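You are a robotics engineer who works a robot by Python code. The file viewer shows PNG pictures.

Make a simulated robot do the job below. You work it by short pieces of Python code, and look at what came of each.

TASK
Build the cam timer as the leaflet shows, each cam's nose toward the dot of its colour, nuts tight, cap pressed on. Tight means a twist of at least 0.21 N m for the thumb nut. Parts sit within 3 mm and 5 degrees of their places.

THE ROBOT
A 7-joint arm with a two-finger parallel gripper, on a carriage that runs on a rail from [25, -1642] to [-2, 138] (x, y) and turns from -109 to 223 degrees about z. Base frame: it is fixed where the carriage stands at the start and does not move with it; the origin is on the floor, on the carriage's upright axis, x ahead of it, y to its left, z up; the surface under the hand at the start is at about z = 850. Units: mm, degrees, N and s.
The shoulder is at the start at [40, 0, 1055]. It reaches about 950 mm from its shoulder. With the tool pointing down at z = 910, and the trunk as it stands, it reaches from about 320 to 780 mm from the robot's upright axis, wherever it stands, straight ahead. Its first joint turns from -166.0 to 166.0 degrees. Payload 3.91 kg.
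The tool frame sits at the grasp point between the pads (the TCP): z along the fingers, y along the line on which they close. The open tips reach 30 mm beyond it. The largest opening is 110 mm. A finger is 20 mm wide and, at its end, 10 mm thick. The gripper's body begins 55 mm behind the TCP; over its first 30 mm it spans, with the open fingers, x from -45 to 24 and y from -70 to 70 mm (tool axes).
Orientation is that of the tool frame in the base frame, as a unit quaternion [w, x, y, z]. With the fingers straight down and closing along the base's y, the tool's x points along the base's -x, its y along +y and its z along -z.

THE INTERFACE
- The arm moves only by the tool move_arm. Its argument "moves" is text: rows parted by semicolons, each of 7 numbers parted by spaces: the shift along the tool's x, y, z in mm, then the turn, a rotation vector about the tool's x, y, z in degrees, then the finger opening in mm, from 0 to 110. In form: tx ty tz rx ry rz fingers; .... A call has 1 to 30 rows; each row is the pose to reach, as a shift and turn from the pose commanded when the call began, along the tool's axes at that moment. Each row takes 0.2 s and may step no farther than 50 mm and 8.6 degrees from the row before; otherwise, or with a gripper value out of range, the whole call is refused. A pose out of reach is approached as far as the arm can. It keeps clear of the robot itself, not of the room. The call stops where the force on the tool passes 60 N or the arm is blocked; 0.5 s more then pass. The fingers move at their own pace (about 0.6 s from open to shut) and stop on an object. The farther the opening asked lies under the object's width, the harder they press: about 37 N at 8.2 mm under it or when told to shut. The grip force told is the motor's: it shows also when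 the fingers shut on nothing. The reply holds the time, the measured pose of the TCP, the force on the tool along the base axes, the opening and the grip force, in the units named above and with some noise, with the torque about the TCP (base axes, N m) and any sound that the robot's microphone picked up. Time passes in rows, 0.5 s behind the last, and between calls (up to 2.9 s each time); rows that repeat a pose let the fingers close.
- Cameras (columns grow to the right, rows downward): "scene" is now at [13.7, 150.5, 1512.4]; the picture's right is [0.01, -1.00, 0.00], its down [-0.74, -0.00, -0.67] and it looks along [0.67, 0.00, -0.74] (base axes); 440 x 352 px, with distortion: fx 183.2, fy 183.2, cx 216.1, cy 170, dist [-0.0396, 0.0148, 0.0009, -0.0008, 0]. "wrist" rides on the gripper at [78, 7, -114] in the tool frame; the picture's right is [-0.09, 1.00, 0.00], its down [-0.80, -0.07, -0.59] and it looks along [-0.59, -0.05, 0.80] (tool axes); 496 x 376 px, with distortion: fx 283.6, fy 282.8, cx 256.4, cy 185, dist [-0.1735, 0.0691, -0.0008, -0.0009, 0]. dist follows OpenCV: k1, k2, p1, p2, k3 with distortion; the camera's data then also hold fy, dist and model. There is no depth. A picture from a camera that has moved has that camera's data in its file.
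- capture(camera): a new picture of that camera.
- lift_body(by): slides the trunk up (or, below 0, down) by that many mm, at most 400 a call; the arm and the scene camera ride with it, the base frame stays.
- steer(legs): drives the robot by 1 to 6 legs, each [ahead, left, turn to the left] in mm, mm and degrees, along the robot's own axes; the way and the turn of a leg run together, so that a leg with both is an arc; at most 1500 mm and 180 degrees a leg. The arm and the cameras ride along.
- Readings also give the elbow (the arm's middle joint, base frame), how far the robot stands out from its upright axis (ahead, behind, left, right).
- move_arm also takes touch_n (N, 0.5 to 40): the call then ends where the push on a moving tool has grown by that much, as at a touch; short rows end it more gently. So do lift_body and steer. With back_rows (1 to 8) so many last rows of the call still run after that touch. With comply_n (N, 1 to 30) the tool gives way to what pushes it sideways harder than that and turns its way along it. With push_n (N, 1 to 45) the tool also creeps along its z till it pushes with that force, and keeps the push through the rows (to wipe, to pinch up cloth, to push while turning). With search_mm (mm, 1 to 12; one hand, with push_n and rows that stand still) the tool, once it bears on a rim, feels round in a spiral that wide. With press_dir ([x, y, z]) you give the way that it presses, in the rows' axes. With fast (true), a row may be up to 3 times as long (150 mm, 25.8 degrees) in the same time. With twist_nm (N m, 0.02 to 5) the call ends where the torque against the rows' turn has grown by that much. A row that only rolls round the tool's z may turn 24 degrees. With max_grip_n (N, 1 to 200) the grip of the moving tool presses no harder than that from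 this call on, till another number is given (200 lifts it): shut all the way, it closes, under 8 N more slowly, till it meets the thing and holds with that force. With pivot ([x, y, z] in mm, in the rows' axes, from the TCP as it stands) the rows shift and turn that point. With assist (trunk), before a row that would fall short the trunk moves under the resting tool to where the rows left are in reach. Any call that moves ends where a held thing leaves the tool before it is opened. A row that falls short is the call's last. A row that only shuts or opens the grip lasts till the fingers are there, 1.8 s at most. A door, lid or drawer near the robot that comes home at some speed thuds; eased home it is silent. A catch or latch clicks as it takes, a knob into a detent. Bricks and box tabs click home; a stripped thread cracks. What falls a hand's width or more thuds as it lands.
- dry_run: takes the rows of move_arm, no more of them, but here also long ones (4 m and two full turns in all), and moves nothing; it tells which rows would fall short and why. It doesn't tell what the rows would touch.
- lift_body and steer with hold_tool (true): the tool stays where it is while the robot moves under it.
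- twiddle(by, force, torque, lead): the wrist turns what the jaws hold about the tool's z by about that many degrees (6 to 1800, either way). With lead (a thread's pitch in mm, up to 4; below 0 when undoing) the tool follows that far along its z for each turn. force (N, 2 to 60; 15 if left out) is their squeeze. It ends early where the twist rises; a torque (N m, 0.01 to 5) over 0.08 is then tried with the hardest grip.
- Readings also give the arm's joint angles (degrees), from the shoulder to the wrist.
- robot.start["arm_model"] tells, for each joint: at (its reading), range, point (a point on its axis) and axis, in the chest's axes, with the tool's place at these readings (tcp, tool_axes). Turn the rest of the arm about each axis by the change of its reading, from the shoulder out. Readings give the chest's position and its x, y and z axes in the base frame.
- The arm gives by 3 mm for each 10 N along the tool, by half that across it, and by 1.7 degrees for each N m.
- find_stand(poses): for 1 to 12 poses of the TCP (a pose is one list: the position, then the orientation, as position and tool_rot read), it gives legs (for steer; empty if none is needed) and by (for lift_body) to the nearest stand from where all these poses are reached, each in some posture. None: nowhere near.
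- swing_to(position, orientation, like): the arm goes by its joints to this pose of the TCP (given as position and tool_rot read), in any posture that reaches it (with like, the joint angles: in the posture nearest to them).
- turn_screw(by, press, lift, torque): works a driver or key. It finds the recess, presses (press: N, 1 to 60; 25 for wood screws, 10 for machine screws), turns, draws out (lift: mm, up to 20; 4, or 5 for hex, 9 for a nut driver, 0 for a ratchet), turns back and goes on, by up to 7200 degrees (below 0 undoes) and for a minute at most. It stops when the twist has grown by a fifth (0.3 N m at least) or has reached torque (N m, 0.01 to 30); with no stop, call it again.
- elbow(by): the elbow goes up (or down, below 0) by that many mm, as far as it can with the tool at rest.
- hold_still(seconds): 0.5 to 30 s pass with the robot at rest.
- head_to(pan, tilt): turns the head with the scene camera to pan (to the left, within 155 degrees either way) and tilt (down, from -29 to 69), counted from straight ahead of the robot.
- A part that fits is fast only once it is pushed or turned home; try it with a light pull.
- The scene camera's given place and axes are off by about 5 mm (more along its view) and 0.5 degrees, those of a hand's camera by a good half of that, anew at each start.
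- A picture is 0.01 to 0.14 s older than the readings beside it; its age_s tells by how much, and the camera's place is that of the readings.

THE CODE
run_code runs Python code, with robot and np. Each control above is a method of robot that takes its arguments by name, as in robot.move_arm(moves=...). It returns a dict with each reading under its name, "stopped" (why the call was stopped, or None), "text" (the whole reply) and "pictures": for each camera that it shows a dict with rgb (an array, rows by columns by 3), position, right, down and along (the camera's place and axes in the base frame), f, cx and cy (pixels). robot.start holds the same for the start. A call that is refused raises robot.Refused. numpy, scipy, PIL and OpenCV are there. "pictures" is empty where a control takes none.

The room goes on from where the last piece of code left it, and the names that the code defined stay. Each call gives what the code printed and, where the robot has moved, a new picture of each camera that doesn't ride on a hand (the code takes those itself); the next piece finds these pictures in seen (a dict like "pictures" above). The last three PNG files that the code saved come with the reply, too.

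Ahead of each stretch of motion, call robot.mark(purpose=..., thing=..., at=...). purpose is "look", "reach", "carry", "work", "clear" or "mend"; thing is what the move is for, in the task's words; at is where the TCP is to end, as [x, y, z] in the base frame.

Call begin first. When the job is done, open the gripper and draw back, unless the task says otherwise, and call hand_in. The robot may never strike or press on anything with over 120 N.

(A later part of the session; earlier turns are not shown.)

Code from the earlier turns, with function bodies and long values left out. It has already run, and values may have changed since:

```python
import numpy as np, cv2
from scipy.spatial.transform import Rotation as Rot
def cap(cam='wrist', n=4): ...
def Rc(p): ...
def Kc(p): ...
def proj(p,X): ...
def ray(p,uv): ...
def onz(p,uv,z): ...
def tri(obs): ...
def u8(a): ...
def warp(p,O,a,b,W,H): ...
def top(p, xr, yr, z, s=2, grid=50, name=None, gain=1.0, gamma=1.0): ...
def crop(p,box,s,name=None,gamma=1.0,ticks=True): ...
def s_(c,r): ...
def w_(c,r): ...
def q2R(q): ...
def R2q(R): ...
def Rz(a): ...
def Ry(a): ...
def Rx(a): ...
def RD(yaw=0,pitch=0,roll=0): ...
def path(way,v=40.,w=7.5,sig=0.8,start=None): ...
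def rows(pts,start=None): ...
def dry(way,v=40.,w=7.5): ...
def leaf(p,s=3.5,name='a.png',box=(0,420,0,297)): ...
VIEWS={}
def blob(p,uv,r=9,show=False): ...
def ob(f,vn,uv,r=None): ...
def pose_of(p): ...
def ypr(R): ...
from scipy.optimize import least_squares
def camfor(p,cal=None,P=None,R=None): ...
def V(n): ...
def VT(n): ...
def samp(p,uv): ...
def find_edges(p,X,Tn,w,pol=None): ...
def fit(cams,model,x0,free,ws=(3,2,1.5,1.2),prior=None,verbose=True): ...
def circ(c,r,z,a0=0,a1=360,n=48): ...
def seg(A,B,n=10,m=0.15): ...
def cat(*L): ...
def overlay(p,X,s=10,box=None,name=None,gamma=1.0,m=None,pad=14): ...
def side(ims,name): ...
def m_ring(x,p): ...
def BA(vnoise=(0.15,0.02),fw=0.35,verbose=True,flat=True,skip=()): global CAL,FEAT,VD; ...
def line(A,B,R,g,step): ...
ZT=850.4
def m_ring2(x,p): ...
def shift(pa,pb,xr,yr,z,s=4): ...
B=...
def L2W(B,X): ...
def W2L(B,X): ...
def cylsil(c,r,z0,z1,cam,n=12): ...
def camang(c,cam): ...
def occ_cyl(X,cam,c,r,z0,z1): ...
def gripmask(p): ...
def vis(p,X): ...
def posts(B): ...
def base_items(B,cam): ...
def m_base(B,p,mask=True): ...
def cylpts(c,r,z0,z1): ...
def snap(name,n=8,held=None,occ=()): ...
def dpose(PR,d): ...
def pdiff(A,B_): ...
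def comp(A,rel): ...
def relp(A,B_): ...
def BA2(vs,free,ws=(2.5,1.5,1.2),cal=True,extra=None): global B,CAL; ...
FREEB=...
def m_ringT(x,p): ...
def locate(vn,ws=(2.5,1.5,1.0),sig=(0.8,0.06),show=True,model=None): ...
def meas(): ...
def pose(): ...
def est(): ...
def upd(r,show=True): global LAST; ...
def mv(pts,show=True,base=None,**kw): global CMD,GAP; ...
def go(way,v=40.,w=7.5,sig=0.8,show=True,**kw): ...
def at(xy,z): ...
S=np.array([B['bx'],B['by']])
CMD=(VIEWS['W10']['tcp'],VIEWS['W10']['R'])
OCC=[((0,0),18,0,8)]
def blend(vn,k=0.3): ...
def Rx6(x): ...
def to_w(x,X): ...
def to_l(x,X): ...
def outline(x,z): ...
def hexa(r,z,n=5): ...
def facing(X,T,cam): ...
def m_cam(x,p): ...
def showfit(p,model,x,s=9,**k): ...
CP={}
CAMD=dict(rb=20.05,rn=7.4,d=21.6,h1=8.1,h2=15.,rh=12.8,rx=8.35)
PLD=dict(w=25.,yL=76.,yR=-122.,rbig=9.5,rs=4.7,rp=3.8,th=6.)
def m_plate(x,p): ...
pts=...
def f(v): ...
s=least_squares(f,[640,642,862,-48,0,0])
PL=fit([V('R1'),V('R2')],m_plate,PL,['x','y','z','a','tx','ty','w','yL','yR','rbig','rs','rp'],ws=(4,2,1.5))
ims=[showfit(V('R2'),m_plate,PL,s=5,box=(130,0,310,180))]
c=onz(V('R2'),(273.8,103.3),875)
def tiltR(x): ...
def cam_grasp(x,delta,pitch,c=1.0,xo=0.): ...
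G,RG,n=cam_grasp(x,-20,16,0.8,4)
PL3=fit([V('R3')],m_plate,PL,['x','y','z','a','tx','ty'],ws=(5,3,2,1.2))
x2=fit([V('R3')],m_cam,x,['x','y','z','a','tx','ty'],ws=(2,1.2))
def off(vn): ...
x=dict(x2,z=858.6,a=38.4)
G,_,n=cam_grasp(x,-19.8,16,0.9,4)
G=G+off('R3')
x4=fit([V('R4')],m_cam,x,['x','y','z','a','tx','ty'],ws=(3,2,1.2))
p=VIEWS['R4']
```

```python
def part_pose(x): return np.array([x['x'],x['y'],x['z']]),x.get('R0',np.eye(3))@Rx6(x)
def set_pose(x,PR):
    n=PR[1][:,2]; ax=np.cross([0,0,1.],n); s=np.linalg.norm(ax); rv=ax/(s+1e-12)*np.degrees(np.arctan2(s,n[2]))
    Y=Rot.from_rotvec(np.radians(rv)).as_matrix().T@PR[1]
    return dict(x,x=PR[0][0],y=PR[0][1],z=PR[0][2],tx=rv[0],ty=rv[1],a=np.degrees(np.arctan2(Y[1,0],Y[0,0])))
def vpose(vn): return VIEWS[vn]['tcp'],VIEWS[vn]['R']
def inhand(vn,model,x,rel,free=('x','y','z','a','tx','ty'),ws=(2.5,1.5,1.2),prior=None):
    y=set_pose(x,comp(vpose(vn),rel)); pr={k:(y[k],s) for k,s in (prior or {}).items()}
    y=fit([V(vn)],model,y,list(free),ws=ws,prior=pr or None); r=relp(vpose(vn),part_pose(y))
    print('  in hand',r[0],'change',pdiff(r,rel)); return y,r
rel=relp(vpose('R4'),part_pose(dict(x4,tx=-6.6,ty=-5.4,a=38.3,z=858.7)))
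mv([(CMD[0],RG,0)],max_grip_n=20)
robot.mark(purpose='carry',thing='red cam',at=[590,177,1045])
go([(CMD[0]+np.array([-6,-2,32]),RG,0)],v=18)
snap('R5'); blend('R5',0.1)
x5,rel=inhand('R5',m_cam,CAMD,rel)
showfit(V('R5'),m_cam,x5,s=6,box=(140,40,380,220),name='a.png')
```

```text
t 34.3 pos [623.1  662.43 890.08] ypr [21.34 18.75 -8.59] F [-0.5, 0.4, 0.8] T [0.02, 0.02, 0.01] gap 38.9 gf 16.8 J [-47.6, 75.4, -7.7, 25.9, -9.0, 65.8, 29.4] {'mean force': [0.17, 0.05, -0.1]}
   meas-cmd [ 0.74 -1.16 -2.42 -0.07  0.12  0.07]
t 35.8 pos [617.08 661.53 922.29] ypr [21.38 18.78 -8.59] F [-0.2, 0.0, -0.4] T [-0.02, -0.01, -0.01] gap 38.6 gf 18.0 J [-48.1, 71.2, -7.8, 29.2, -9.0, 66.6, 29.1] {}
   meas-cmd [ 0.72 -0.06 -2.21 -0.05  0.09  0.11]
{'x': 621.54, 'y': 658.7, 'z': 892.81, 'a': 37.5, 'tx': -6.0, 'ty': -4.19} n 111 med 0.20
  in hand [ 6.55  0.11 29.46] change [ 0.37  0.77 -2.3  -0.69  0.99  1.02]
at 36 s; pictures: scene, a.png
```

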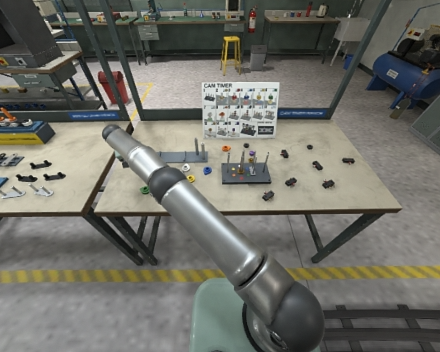

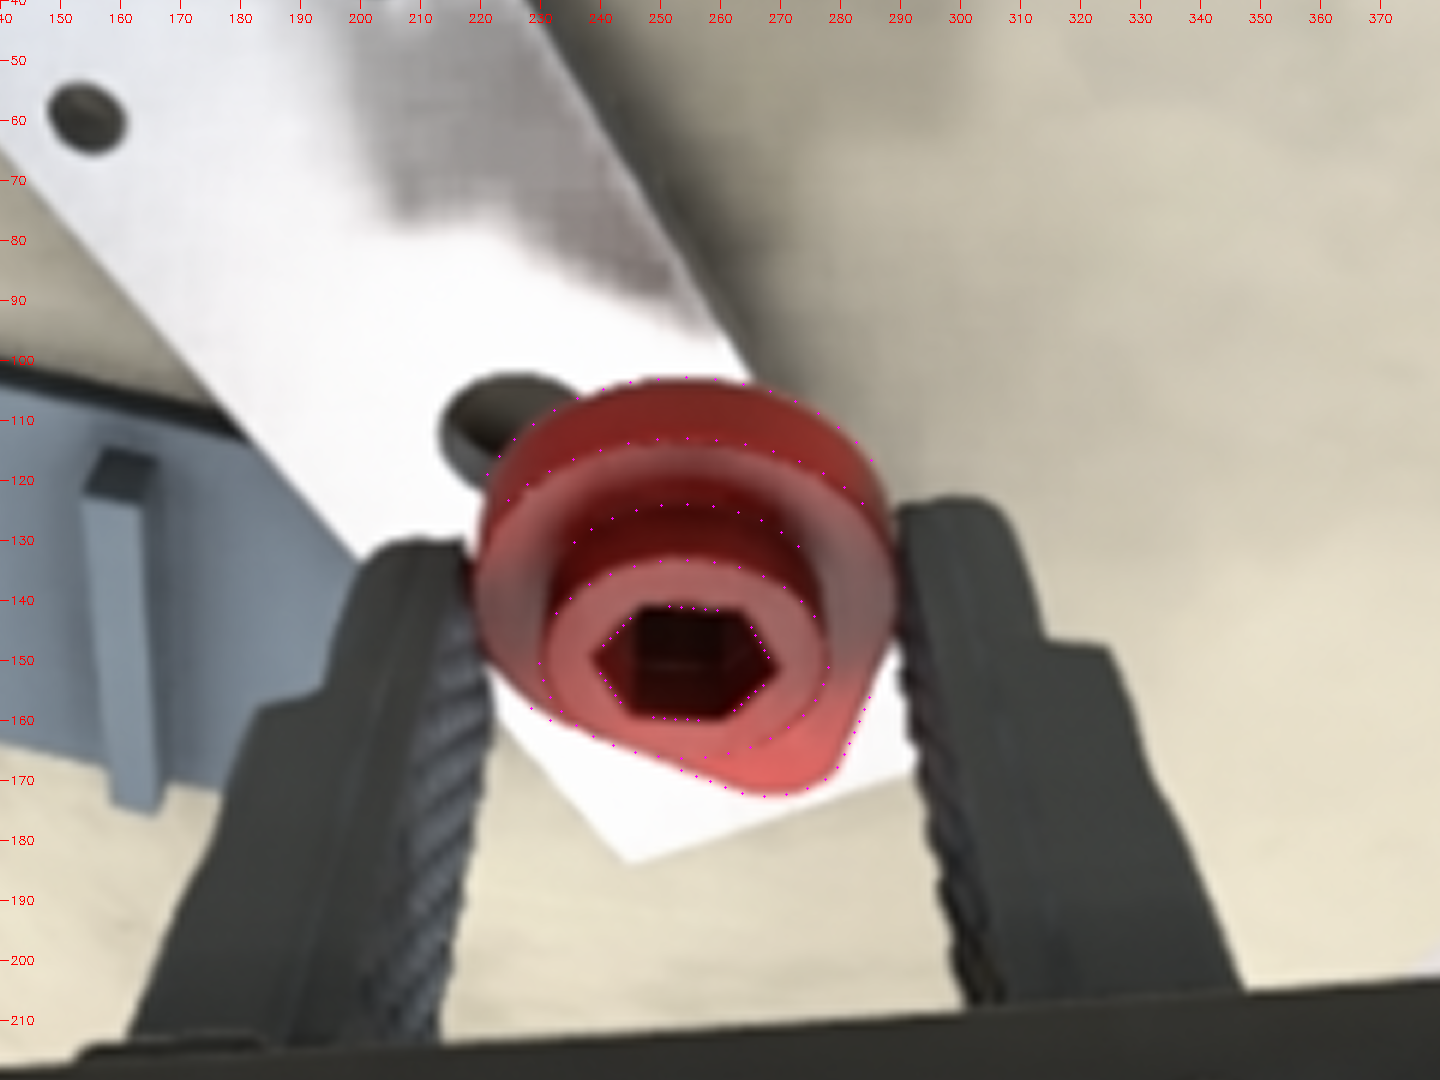

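```python
for vn in ('R2','R3','R4','R5'):
    PLx=dict(PL3,occ=[((628,661),24,855,878),((644,674),12,855,878)] if vn!='R5' else [((621,659),24,888,910),((637,672),12,888,910)])
    PLx=fit([V(vn)],m_plate,PLx,['x','y','z','a','tx','ty'],ws=(4,2,1.2),prior=dict(tx=(-6.7,0.2),ty=(-5.5,0.2)))
    p=VIEWS[vn]; print(vn,'low corners in plate',to_l(PLx,p['tcp']+p['R']@np.array([10,-25,30.])),to_l(PLx,p['tcp']+p['R']@np.array([10,25,30.])))
    if vn!='R5':
        def m_camon(x,p):
            P=to_w(PLx,[x['u'],x['v'],0]); return m_cam(dict(x,x=P[0],y=P[1],z=P[2],tx=PLx['tx'],ty=PLx['ty']),p)
        y=fit([V(vn)],m_camon,dict(CAMD,u=-23.1,v=2.2,a=38.3),['u','v','a','rb','rn','d','h1','h2','rh','rx'],ws=(2,1.5,1.2))
        if vn=='R4':
            P=to_w(PLx,[y['u'],y['v'],0]); y4=dict(y,x=P[0],y=P[1],z=P[2],tx=PLx['tx'],ty=PLx['ty']); rel4=relp(vpose('R4'),part_pose(y4)); print('rel4',rel4[0])
showfit(V('R4'),m_cam,y4,s=12,pad=6,name='a.png',gamma=0.7)
```

```text
{'x': 642.11, 'y': 640.09, 'z': 861.68, 'a': -49.54, 'tx': -6.77, 'ty': -5.6} n 123 med 0.10
R2 low corners in plate [ 13.16 -48.4   88.15] [-33.68 -32.46  95.35]
{'u': -23.36, 'v': 2.02, 'a': 38.81, 'rb': 19.93, 'rn': 7.32, 'd': 21.39, 'h1': 8.49, 'h2': 15.14, 'rh': 12.68, 'rx': 8.51} n 139 med 0.11
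{'x': 643.4, 'y': 641.22, 'z': 862.04, 'a': -49.48, 'tx': -6.62, 'ty': -5.56} n 112 med 0.16
R3 low corners in plate [ -1.34 -14.92  20.84] [-47.8    3.56  20.83]
{'u': -23.23, 'v': 1.93, 'a': 38.21, 'rb': 19.83, 'rn': 6.74, 'd': 21.91, 'h1': 8.86, 'h2': 15.6, 'rh': 12.75, 'rx': 8.61} n 131 med 0.15
{'x': 643.24, 'y': 640.44, 'z': 861.56, 'a': -49.58, 'tx': -6.6, 'ty': -5.5} n 96 med 0.19
R4 low corners in plate [ -2.47 -11.6    1.36] [-48.95   6.85   1.26]
{'u': -23.59, 'v': 1.22, 'a': 38.36, 'rb': 19.63, 'rn': 6.61, 'd': 21.63, 'h1': 9.77, 'h2': 16.51, 'rh': 12.9, 'rx': 8.51} n 132 med 0.14
rel4 [ 6.39 -0.64 32.39]
{'x': 642.85, 'y': 640.77, 'z': 861.73, 'a': -49.58, 'tx': -6.58, 'ty': -5.59} n 74 med 0.15
R5 low corners in plate [ -0.31 -16.8   33.43] [-46.8    1.62  33.35]
at 36 s; pictures: a.png
```

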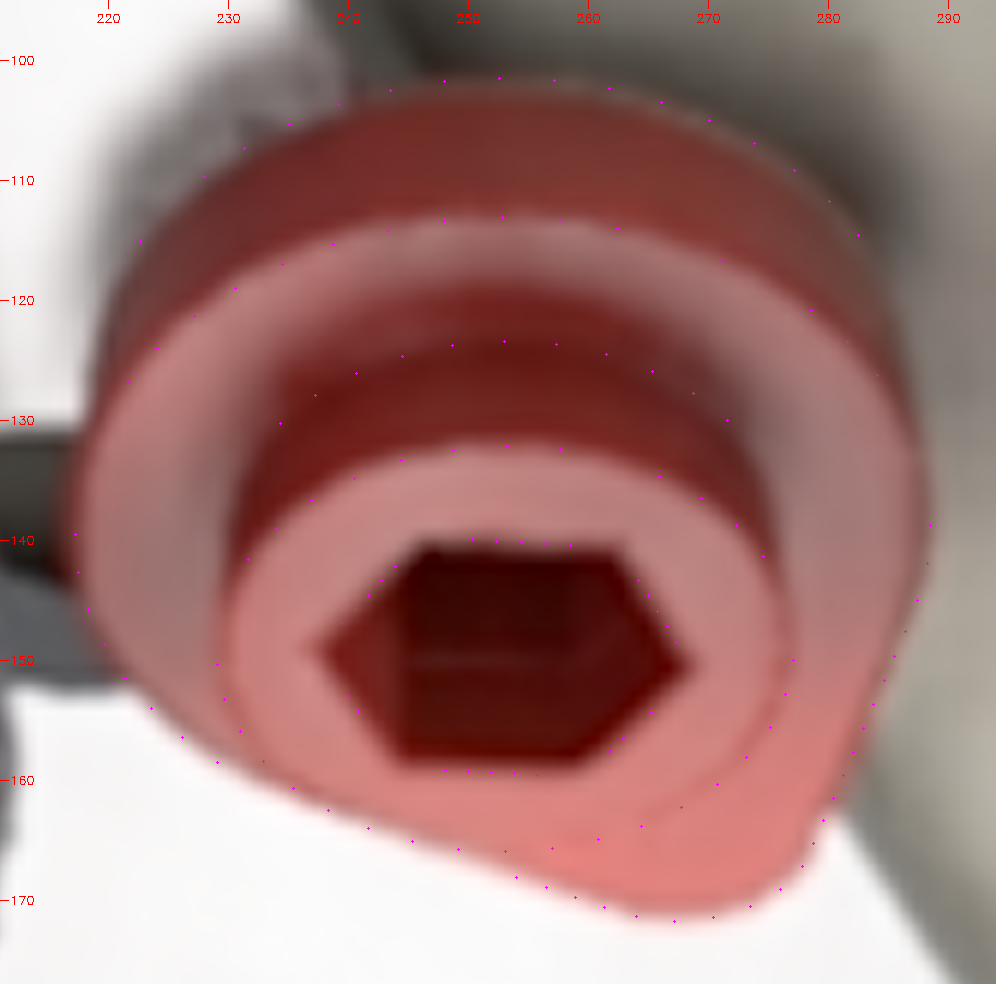

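```python
PLV={}
for vn in ('R2','R3','R4'):
    PLx=dict(PL3,occ=[((628,661),24,855,878),((644,674),12,855,878)])
    PLV[vn]=fit([V(vn)],m_plate,PLx,['x','y','z','a','tx','ty'],ws=(4,2,1.2),prior=dict(tx=(-6.65,0.1),ty=(-5.55,0.1)),verbose=False); VIEWS[vn]['name']=vn
def m_camon(x,p):
    Q=PLV[p['name']]; P=to_w(Q,[x['u'],x['v'],0]); return m_cam(dict(x,x=P[0],y=P[1],z=P[2],tx=Q['tx'],ty=Q['ty']),p)
y=fit([V(v) for v in PLV],m_camon,dict(CAMD,u=-23.3,v=1.8,a=38.3,h1=9,h2=15.6),['u','v','a','rb','rn','d','h1','h2','rh','rx'],ws=(2,1.5,1.2))
CAMD.update({k:float(y[k]) for k in CAMD})
Q=PLV['R4']; P=to_w(Q,[y['u'],y['v'],0]); y4=dict(CAMD,a=y['a'],x=P[0],y=P[1],z=P[2],tx=Q['tx'],ty=Q['ty']); rel4=relp(vpose('R4'),part_pose(y4)); print('rel4',rel4[0])
x5,rel=inhand('R5',m_cam,CAMD,rel4)
x5,rel=inhand('R5',m_cam,CAMD,rel4,prior=dict(z=0.05,tx=0.3,ty=0.3))
print(rel[1])
def tool_for(PR,rel):
    R=PR[1]@rel[1].T; return PR[0]-R@rel[0],R
Pp,Rp=tool_for((at(S,1008),Rz(180+B['ba'])),rel); print(Pp,ypr(Rp))
```

```text
{'u': -23.41, 'v': 1.6, 'a': 38.45, 'rb': 19.76, 'rn': 6.95, 'd': 21.5, 'h1': 9.32, 'h2': 16.05, 'rh': 12.79, 'rx': 8.54} n 402 med 0.12
rel4 [ 5.98 -0.68 32.56]
{'x': 623.02, 'y': 658.97, 'z': 890.75, 'a': 38.52, 'tx': -5.33, 'ty': -5.03} n 118 med 0.13
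  in hand [ 5.81  0.19 31.9 ] change [-0.17  0.87 -0.66 -1.33  0.1   0.38]
{'x': 623.74, 'y': 659.02, 'z': 890.21, 'a': 38.9, 'tx': -5.58, 'ty': -5.51} n 121 med 0.14
  in hand [ 5.33  0.08 32.65] change [-0.65  0.76  0.09 -1.05 -0.27 -0.08]
[[-0.91  0.33 -0.27]
 [ 0.34  0.94 -0.02]
 [ 0.25 -0.11 -0.96]]
[ 590.57  175.61 1040.88] [160.97  15.56  -1.11]
at 36 s; pictures: none, as the robot has not moved
```

```python
def square(rel):
    """the pads hold the part's axis square to the closing line"""
    n=rel[1][:,2]; m=np.array([n[0],0,n[2]]); m/=np.linalg.norm(m); ax=np.cross(n,m)
    return rel[0],Rot.from_rotvec(ax).as_matrix()@rel[1]
rel=square((np.array([5.55,0.05,32.4]),rel[1]))
Pp,Rp=tool_for((at(S,1010),Rz(180+B['ba'])),rel); print(Pp,ypr(Rp))
way=[([585,600,1000],RD(45,15,-3),0),([560,380,1065],RD(105,15.5),0),(Pp+np.array([0,25,20]),RD(155,15.5),0),(Pp,Rp,0,15)]
dry(way)
robot.mark(purpose='carry',thing='red cam',at=Pp.tolist())
go(way,w=8)
def held_cam(rel): return np.vstack([outline(dict(CAMD,rb=21,rn=8),z)[0] for z in (0,9)]+[circ((0,0),14,16)[0]])@rel[1].T+rel[0]
snap('R6',held=held_cam(rel),occ=OCC); locate('R6',ws=(5,3,1.5,1))
X,T,m=m_base(B,V('R6')); overlay(V('R6'),X,s=4,box=(60,0,460,230),m=m,name='a.png')
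```

```text
[ 590.5   176.25 1042.7 ] [160.67  15.56  -0.  ]
every row is in reach
t 40.4 pos [ 591.16  176.55 1041.46] ypr [160.67  15.56   0.09] F [-0.2, 0.6, -0.3] T [-0.04, 0.02, 0.02] gap 38.6 gf 17.6 J [18.5, 40.7, 34.4, 75.0, -13.9, 84.0, -146.0] {}
   meas-cmd [ 0.66  0.3  -1.24 -0.08  0.03  0.03]
R6 true [ 591.46  176.03 1041.8 ] [160.62  15.53   0.09] -cmd [ 0.96 -0.22 -0.9  -0.09  0.   -0.03] n 236 med 0.14
at 40 s; pictures: scene, a.png
```

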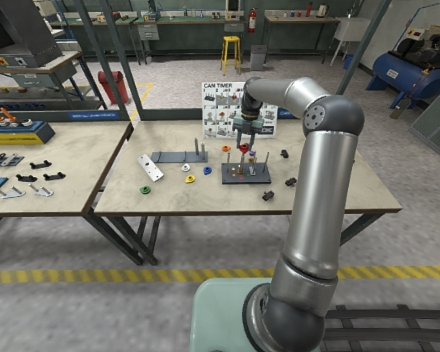

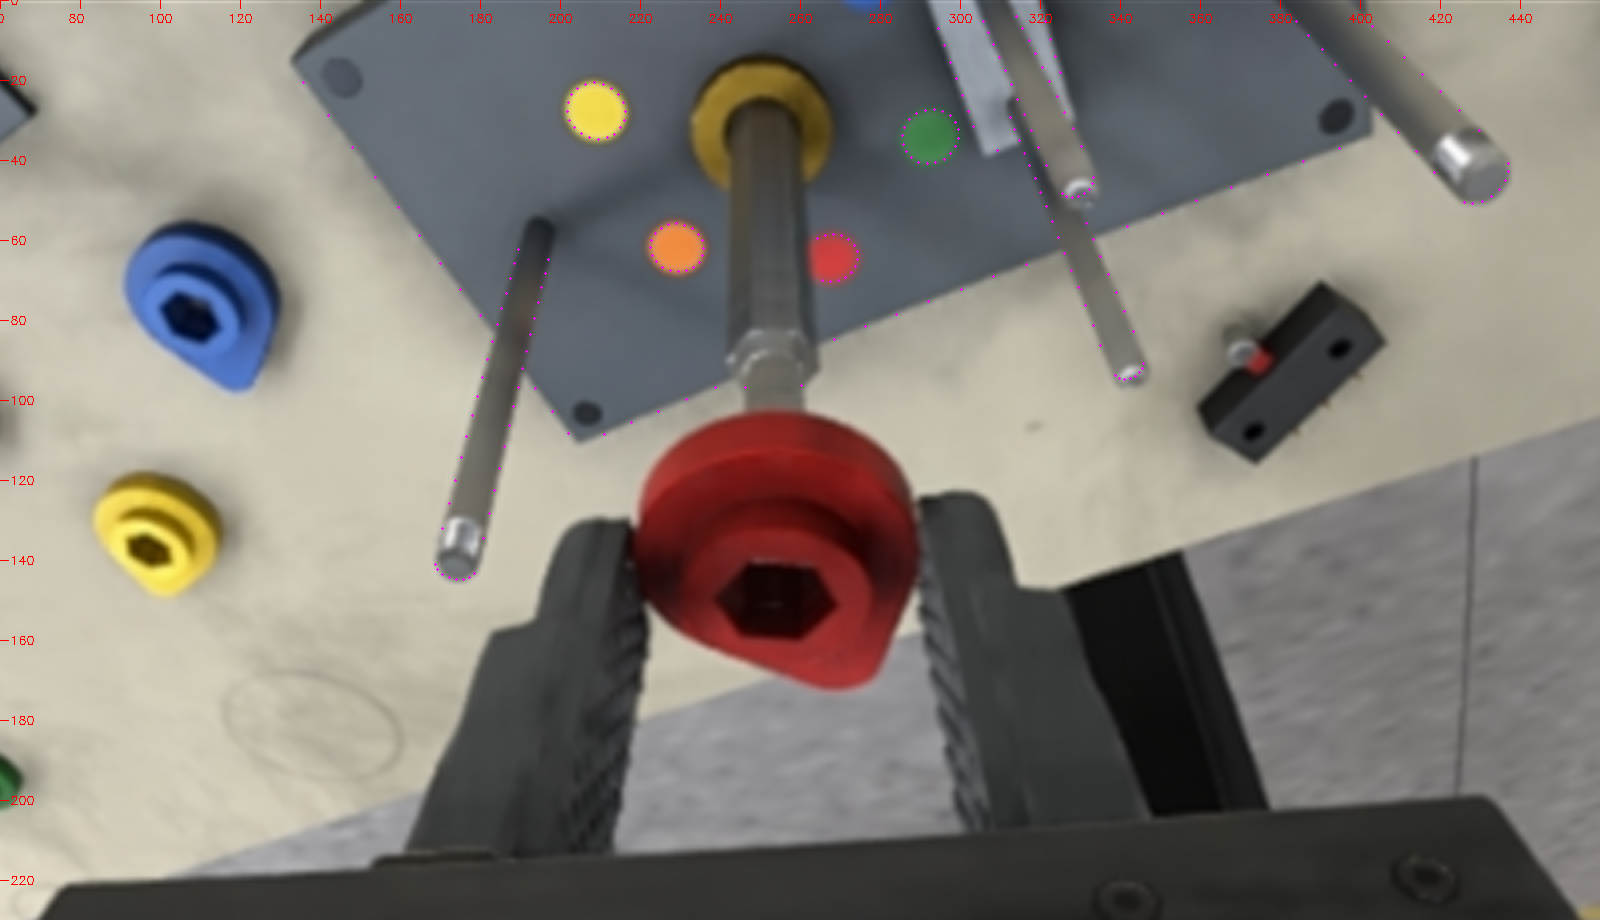

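```python
def extra(PS,b): 
    return [pdiff(PS[v],VIEWS[v]['cmd'])/np.array([1.2,1.2,1.2,.1,.1,.1]) for v in PS if 'cmd' in VIEWS[v]]
BA2(['W0','W1','W3','W9','W10','R6'],FREEB,ws=(1.5,1.2),extra=extra)
S=np.array([B['bx'],B['by']])
x6,rel6=inhand('R6',m_cam,CAMD,rel,prior=dict(z=0.1,tx=0.3,ty=0.3)); print(x6['x']-S[0],x6['y']-S[1])
showfit(V('R6'),m_cam,x6,s=10,pad=6,name='a.png',gamma=0.7)
```

```text
CAL [-0.81  0.63 -3.09 -0.05 -0.3  -0.12] sd [0.27 0.21 0.49 0.04 0.05 0.08] [ 9.8  29.96  1.76]
{'bx': (587.2, 0.25), 'by': (177.5, 0.25), 'bz': (865.84, 0.57), 'ba': (0.74, 0.09), 'rd': (39.05, 0.08), 'rdot': (6.71, 0.02), 'px': (61.31, 0.16), 'pyL': (89.59, 0.2), 'pyR': (-134.84, 0.3), 'pinx': (17.05, 0.07), 'piny': (-55.14, 0.12), 'rpin': (2.87, 0.03), 'hpin': (112.78, 0.38), 'sL': (62.03, 0.14), 'sR': (-108.11, 0.22), 'rst': (3.78, 0.03), 'hst': (121.32, 0.35), 'rsh': (4.68, 0.15), 'hsh': (132.06, 0.57), 'padx': (25.78, 0.12), 'pady0': (-44.1, 0.13), 'pady1': (-65.96, 0.17), 'hpad': (7.38, 0.29)}
W0 [ 481.26  -98.52 1175.73] [ 0.02 -0.01  0.01] -meas [ 0.26 -0.12  0.03  0.01  0.01  0.02] -rd [ 0.16  0.08  0.03  0.01  0.01 -0.09] -cmd 
W1 [ 479.55   37.92 1175.62] [0.06 0.02 0.08] -meas [-0.47  0.62  0.11  0.05 -0.    0.1 ] -rd [ 0.35  0.02 -0.18  0.08 -0.02 -0.06] -cmd 
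W3 [ 584.26  149.24 1074.53] [-0.08 -0.01  0.09] -meas [0.47 0.8  0.04 0.02 0.01 0.07] -rd [ 0.06 -0.66  0.33 -0.03  0.01  0.04] -cmd 
W9 [ 585.66  177.31 1042.63] [ 0.1   0.18 -0.  ] -meas [-0.04 -0.9   0.2  -0.03  0.06 -0.09] -rd [-0.44  0.21 -1.27 -0.   -0.07 -0.02] -cmd 
W10 [ 587.62  177.73 1004.43] [ 0.07  0.12 -0.03] -meas [ 0.12  0.1   0.96 -0.04  0.08 -0.01] -rd [-0.78  0.23  0.23 -0.03 -0.   -0.05] -cmd [ 0.29  0.42 -0.57 -0.03 -0.12  0.07]
R6 [ 591.15  176.28 1041.64] [160.65  15.54   0.09] -meas [ 0.83 -0.12  0.12 -0.03 -0.09 -0.11] -rd [-0.85 -0.42  0.24  0.01  0.05  0.06] -cmd [ 0.65  0.03 -1.06 -0.09  0.01  0.  ]
{'x': 588.15, 'y': 177.37, 'z': 1008.92, 'a': -178.8, 'tx': -0.64, 'ty': 0.27} n 115 med 0.11
  in hand [ 5.69 -0.07 32.38] change [ 0.14 -0.12 -0.02 -0.71 -0.07 -0.29]
0.944645147168444 -0.13369261889516793
at 40 s; pictures: a.png
```

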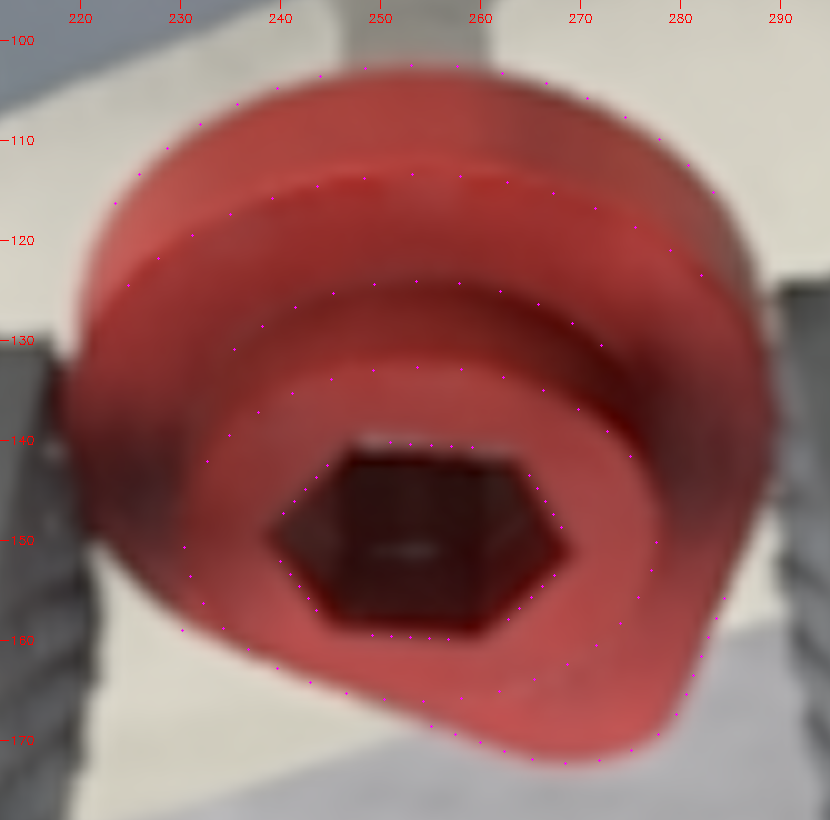

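```python
def aim(vn,xpart,xy,z):
    """commanded TCP that brings the held part's origin to xy,z"""
    return VIEWS[vn]['cmd'][0]+at(xy,z)-np.array([xpart['x'],xpart['y'],xpart['z']])
Rp=CMD[1]
A=aim('R6',x6,S,1004); Bq=aim('R6',x6,S,975)
robot.mark(purpose='carry',thing='red cam',at=aim('R6',x6,S,914).tolist())
r=mv([(A,Rp,0)]+line(A,Bq,Rp,0,5),touch_n=3)
snap('R7',held=held_cam(rel),occ=OCC); locate('R7')
x7,_=inhand('R7',m_cam,dict(CAMD,shaft=26),rel6,prior=dict(z=0.1,tx=0.3,ty=0.3)); print(x7['x']-S[0],x7['y']-S[1])
showfit(V('R7'),m_cam,x7,s=7,box=(170,40,340,200),name='a.png',gamma=0.7)
```

```text
t 42.2 pos [ 589.96  176.18 1008.33] ypr [160.64  15.5    0.12] F [0.5, 0.0, -0.2] T [0.03, 0.0, -0.01] gap 38.6 gf 17.3 J [18.6, 42.2, 33.8, 78.0, -14.6, 79.7, -145.7] {}
   meas-cmd [ 0.41 -0.21 -0.44 -0.13 -0.02 -0.  ]
R7 true [ 589.53  176.34 1008.56] [160.58  15.52   0.08] -cmd [-0.03 -0.05 -0.22 -0.09 -0.01 -0.07] n 262 med 0.15
{'x': 586.46, 'y': 177.41, 'z': 975.83, 'a': -179.09, 'tx': -0.81, 'ty': 0.44} n 94 med 0.12
  in hand [ 5.63 -0.04 32.4 ] change [-0.06  0.03  0.02 -0.15 -0.11  0.27]
-0.7401888676420185 -0.0895966178335641
at 42 s; pictures: scene, a.png
```

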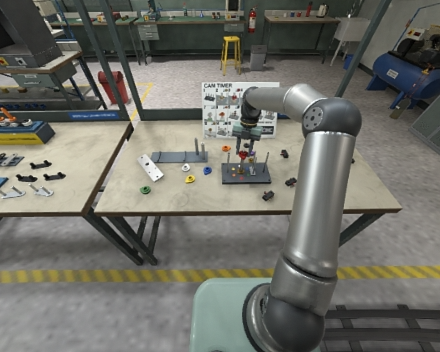

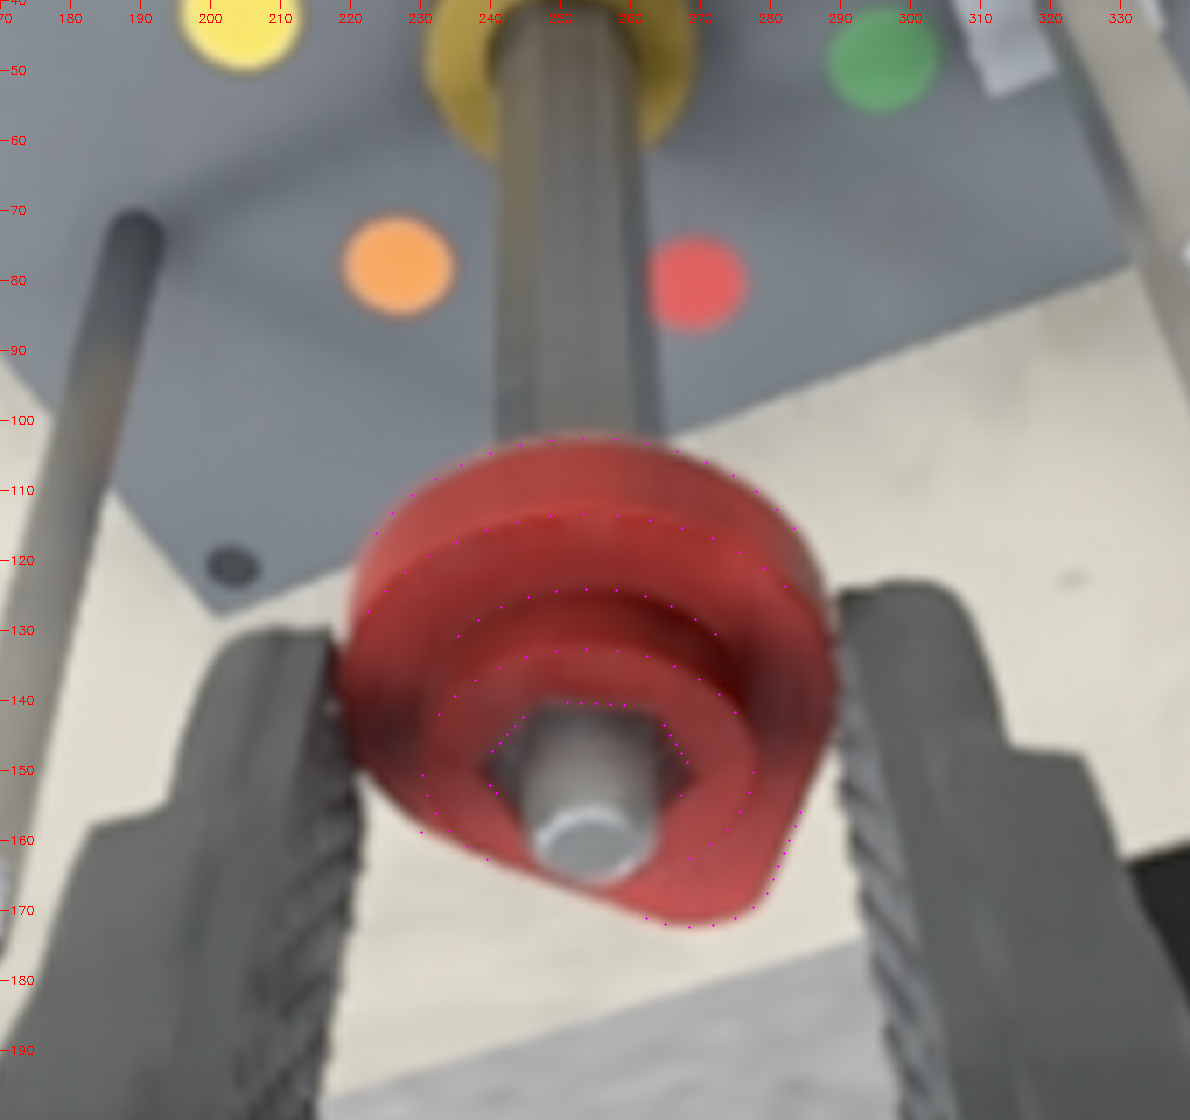

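```python
d=np.array([-0.1,0,0])
A=aim('R7',x7,S,974)+d; Bq=aim('R7',x7,S,960)+d; Cq=aim('R7',x7,S,914)+d
r=mv([(A,Rp,0)]+line(A,Bq,Rp,0,2)+line(Bq,Cq,Rp,0,5),touch_n=4)
snap('R8',held=held_cam(rel),occ=OCC); locate('R8')
x8,_=inhand('R8',m_cam,dict(CAMD,shaft=85),rel6,prior=dict(z=0.3,tx=0.5,ty=0.5)); print(x8['x']-S[0],x8['y']-S[1])
showfit(V('R8'),m_cam,x8,s=6,box=(150,40,360,220),name='a.png',gamma=0.7)
```

```text
t 45.0 pos [590.95 176.15 984.56] ypr [160.6   15.52   0.09] F [-0.3, -0.8, 0.8] T [0.0, 0.0, -0.03] gap 38.6 gf 17.6 J [18.5, 43.8, 33.4, 79.3, -15.4, 77.0, -145.5] {}
STOP: stopped in row 12: the force on the tool changed by as much as was asked; the commanded pose now lies on the row's line, as far along as the tool got
   meas-cmd [ 0.75 -0.33 -0.   -0.09 -0.   -0.04]
R8 true [590.26 176.32 984.46] [160.58  15.51   0.09] -cmd [ 0.06 -0.16 -0.1  -0.1  -0.02 -0.07] n 284 med 0.15
{'x': 587.02, 'y': 177.38, 'z': 951.6, 'a': -179.36, 'tx': -0.79, 'ty': 0.58} n 93 med 0.14
  in hand [ 5.51  0.02 32.58] change [-0.18  0.09  0.2  -0.1  -0.26  0.54]
-0.17876517880017673 -0.11591866297757747
at 45 s; pictures: scene, a.png
```

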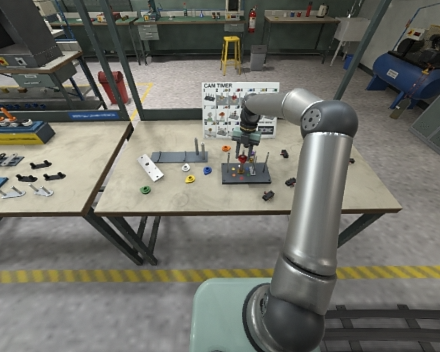

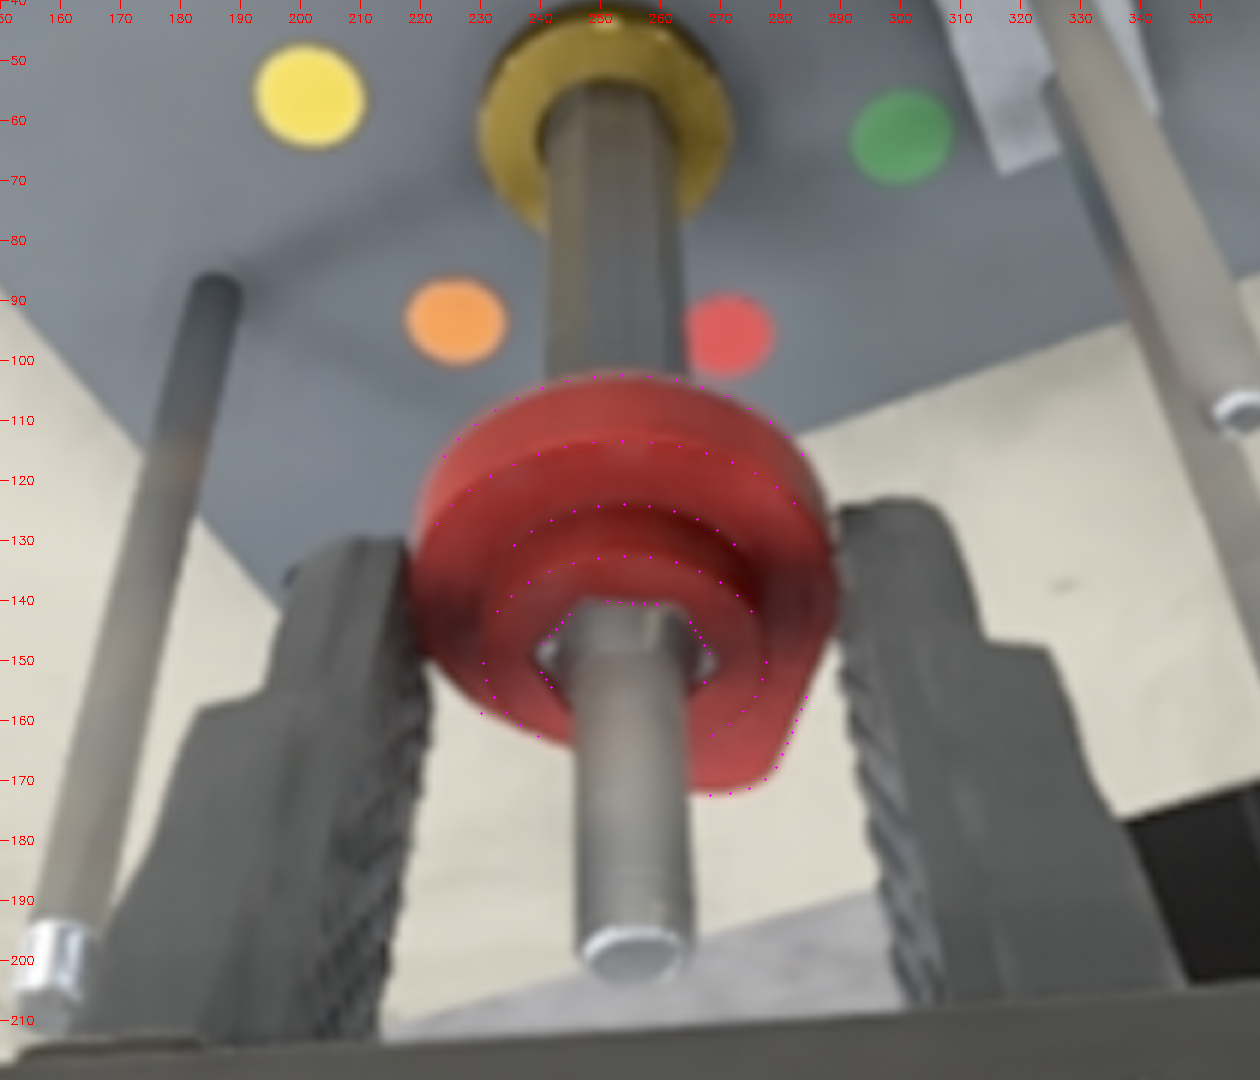

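```python
Cq=aim('R8',x8,S,914)
r=mv(line(CMD[0],Cq,Rp,0,4),touch_n=7)
snap('R9',held=held_cam(rel),occ=OCC); locate('R9')
x9,_=inhand('R9',m_cam,dict(CAMD,shaft=85),rel6,prior=dict(z=0.3,tx=0.5,ty=0.5)); print(x9['x']-S[0],x9['y']-S[1])
showfit(V('R9'),m_cam,x9,s=6,box=(150,40,360,220),name='a.png',gamma=0.7)
```

```text
t 47.4 pos [590.25 175.42 945.52] ypr [160.6   15.53   0.09] F [-0.1, -0.3, -0.2] T [0.01, 0.04, 0.02] gap 38.6 gf 17.3 J [18.2, 46.5, 32.5, 81.2, -16.6, 72.7, -145.1] {}
   meas-cmd [-0.12 -1.17 -1.45 -0.09 -0.   -0.05]
R9 true [590.19 176.31 945.77] [160.61  15.54   0.07] -cmd [-0.18 -0.28 -1.2  -0.07  0.   -0.05] n 210 med 0.15
{'x': 587.49, 'y': 177.18, 'z': 913.41, 'a': -179.42, 'tx': -0.97, 'ty': 0.49} n 87 med 0.11
  in hand [ 5.94  0.04 31.94] change [ 0.25  0.12 -0.44 -0.24 -0.08  0.66]
0.2899664311221386 -0.32292203986264667
at 47 s; pictures: scene, a.png
```

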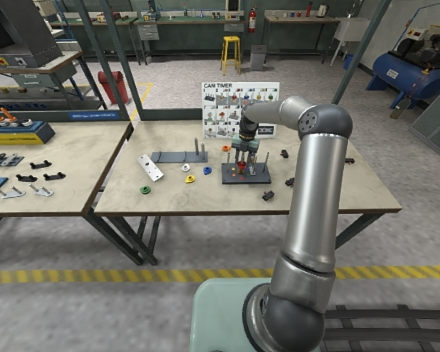

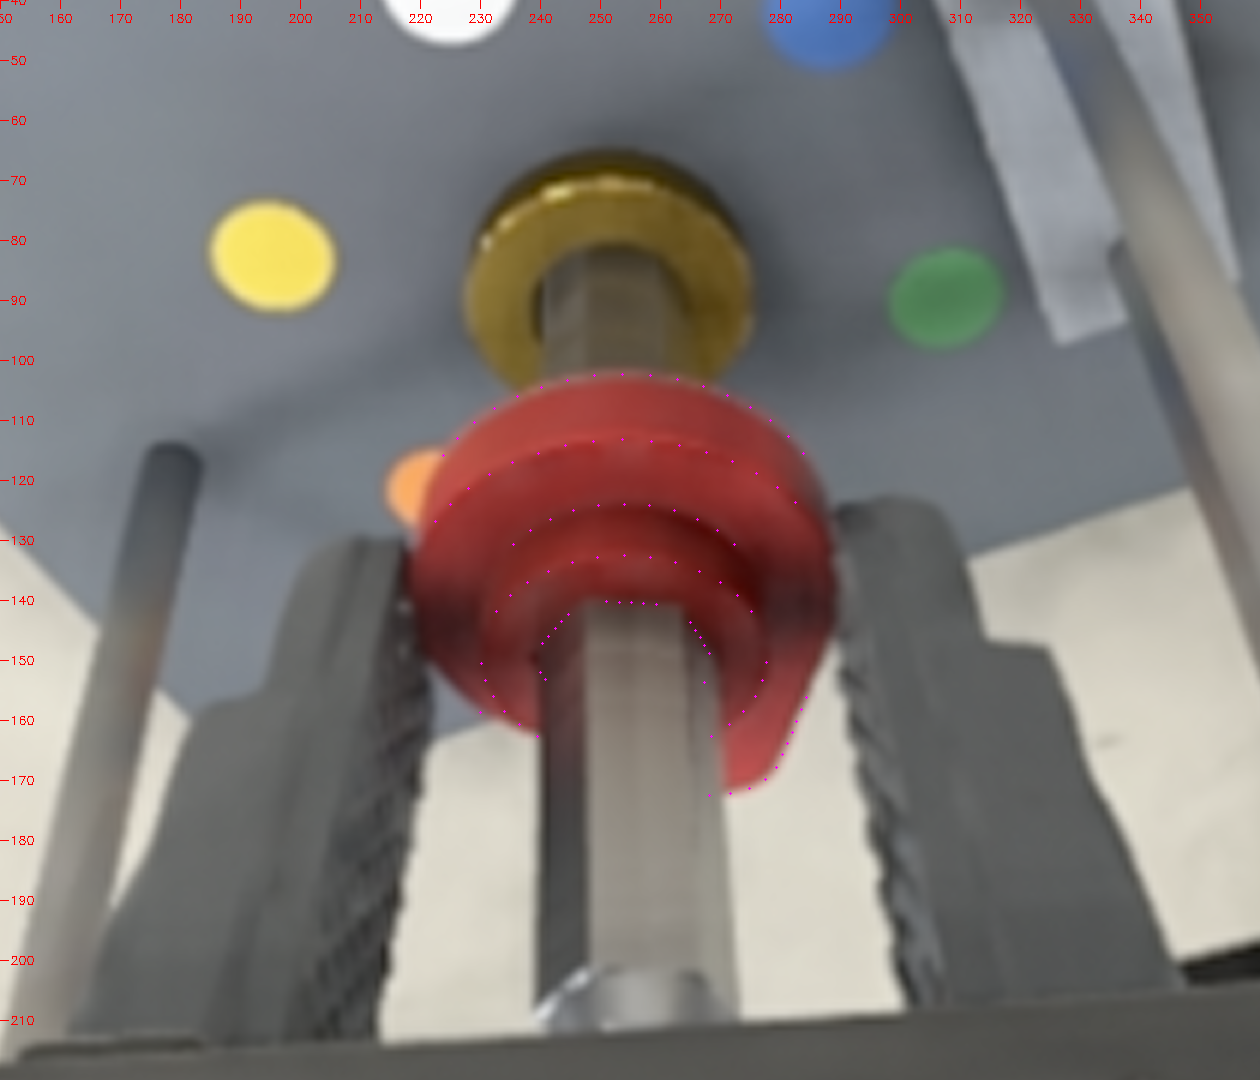

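```python
robot.mark(purpose='clear',thing='red cam',at=(CMD[0]+np.array([0,0,100])).tolist())
mv([(CMD[0],Rp,47)])
OCC=[((0,0),22,0,24),((-21.5,0),9,8,18)]
snap('R10',occ=OCC); locate('R10')
xs=fit([V('R10')],m_cam,dict(CAMD,x=S[0],y=S[1],z=B['bz']+8,a=180.7,shaft=110),['z','a'],ws=(3,2,1.2)); print('seat',xs['z']-B['bz'])
showfit(V('R10'),m_cam,xs,s=6,box=(150,20,360,200),name='a.png',gamma=0.7)
for a,b,c in (((456.5,177),(464,189),(42.5,152)),((474,199.3),(475.7,203.3),(80.7,190.5))): print(tri([(V('W3'),a),(V('W1'),b),(V('R1'),c)]))
CP['blue']=fit([V('W3'),V('R6'),V('W9')],m_cam,dict(CAMD,x=608.5,y=336.5,z=ZT,a=158.6),['x','y','z','a'],ws=(3,2,1.2))
c=onz(V('R6'),(97,137.5),866); CP['yellow']=fit([V('R6'),V('W4')],m_cam,dict(CAMD,x=c[0],y=c[1],z=ZT,a=135),['x','y','a'],ws=(5,3,2,1.2))
```

```text
t 48.2 pos [590.3  175.42 945.32] ypr [160.6   15.53   0.09] F [-0.2, -0.5, 0.4] T [0.03, -0.02, 0.02] gap 46.9 gf 0.1 J [18.2, 46.5, 32.5, 81.2, -16.6, 72.7, -145.1] {'mean force': [-0.03, 0.42, -0.16]}
   meas-cmd [-0.07 -1.18 -1.65 -0.09 -0.   -0.05]
R10 true [590.18 176.27 945.35] [160.6   15.54   0.06] -cmd [-0.2  -0.32 -1.62 -0.06  0.01 -0.05] n 222 med 0.18
{'z': 873.02, 'a': 182.91} n 107 med 0.18
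seat 7.1827744347421
(array([686.52, 358.39, 961.03]), [array([ 0.14, -0.26]), array([-0.14,  0.04]), array([-0.04,  0.25])])
(array([721.71, 393.88, 960.71]), [array([ 0.36, -0.3 ]), array([-0.18,  0.38]), array([ 0.06, -0.31])])
{'x': 608.84, 'y': 337.29, 'z': 849.29, 'a': 158.37} n 412 med 0.12
{'x': 553.18, 'y': 413.7, 'a': 136.26} n 188 med 0.20
at 48 s; pictures: scene, a.png
```

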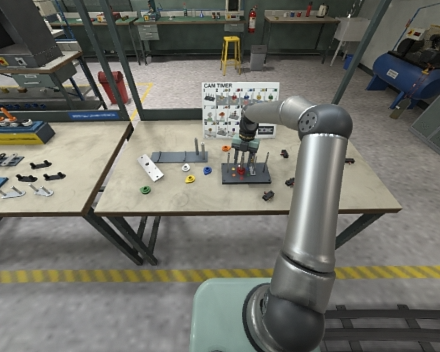

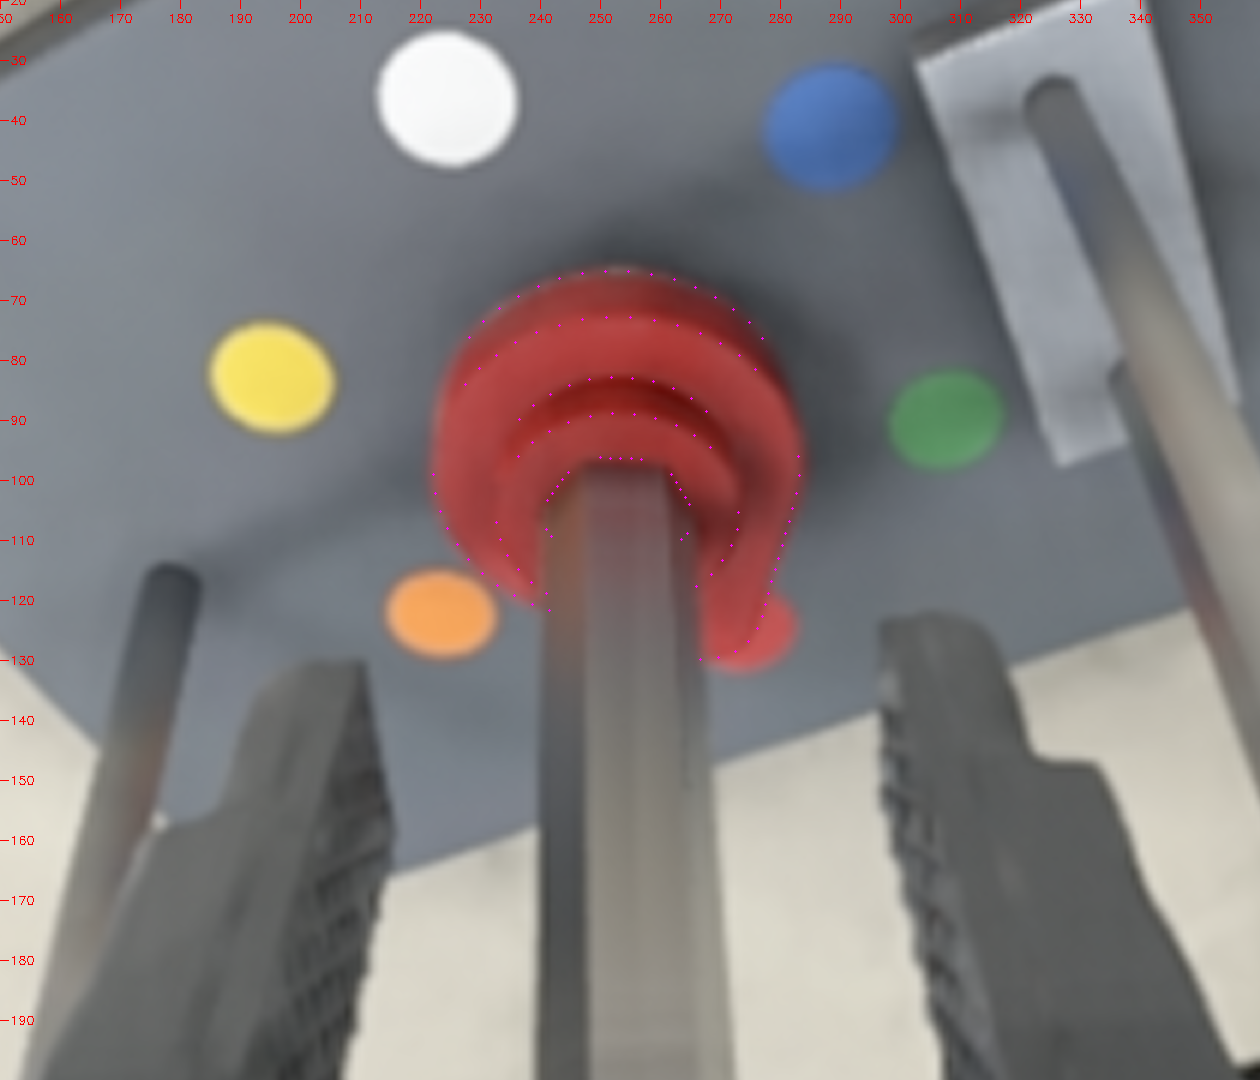

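```python
CAMD.update(h1=8.2,h2=15.0,rb=19.9)
def reach_cam(name,delta,via,pitch=0,hover=22,gap=54,w=8):
    x=CP[name]=dict(CP[name],**CAMD); x['z']=ZT
    G,RG,n=cam_grasp(x,delta,pitch,1.2,4 if pitch else 0)
    robot.mark(purpose='reach',thing=name+' cam',at=G.tolist())
    way=via+[(G+(hover+45)*n,RG,gap),(G+hover*n,RG,gap,20)]
    go(way,w=w); vn=name+'_h'; snap(vn); blend(vn,0.3)
    x=fit([V(vn)],m_cam,x,['x','y','a'],ws=(5,3,2,1.2)); CP[name]=x
    xf=fit([V(vn)],m_cam,x,['x','y','z','a','tx','ty'] if 'tx' in x else ['x','y','z','a'],ws=(1.5,1.2))
    showfit(V(vn),m_cam,x,s=5,box=(140,30,380,220),name='a.png')
P=CMD[0]
reach_cam('blue',0,[(P+np.array([0,0,100]),Rp,50),([603,300,1040],RD(158.4,3),54)])
```

```text
t 51.2 pos [608.09 336.65 902.33] ypr [158.32  -0.01   0.05] F [0.1, -0.8, 0.3] T [-0.01, 0.0, 0.01] gap 54.0 gf 0.0 J [-1.1, 48.4, 28.9, 82.5, -26.0, 55.8, -121.7] {}
   meas-cmd [-0.75 -0.64 -1.27 -0.05  0.01 -0.06]
{'x': 608.77, 'y': 336.54, 'a': 159.32} n 127 med 0.15
{'x': 609.09, 'y': 336.38, 'z': 851.09, 'a': 159.25} n 127 med 0.11
at 51 s; pictures: scene, a.png
```

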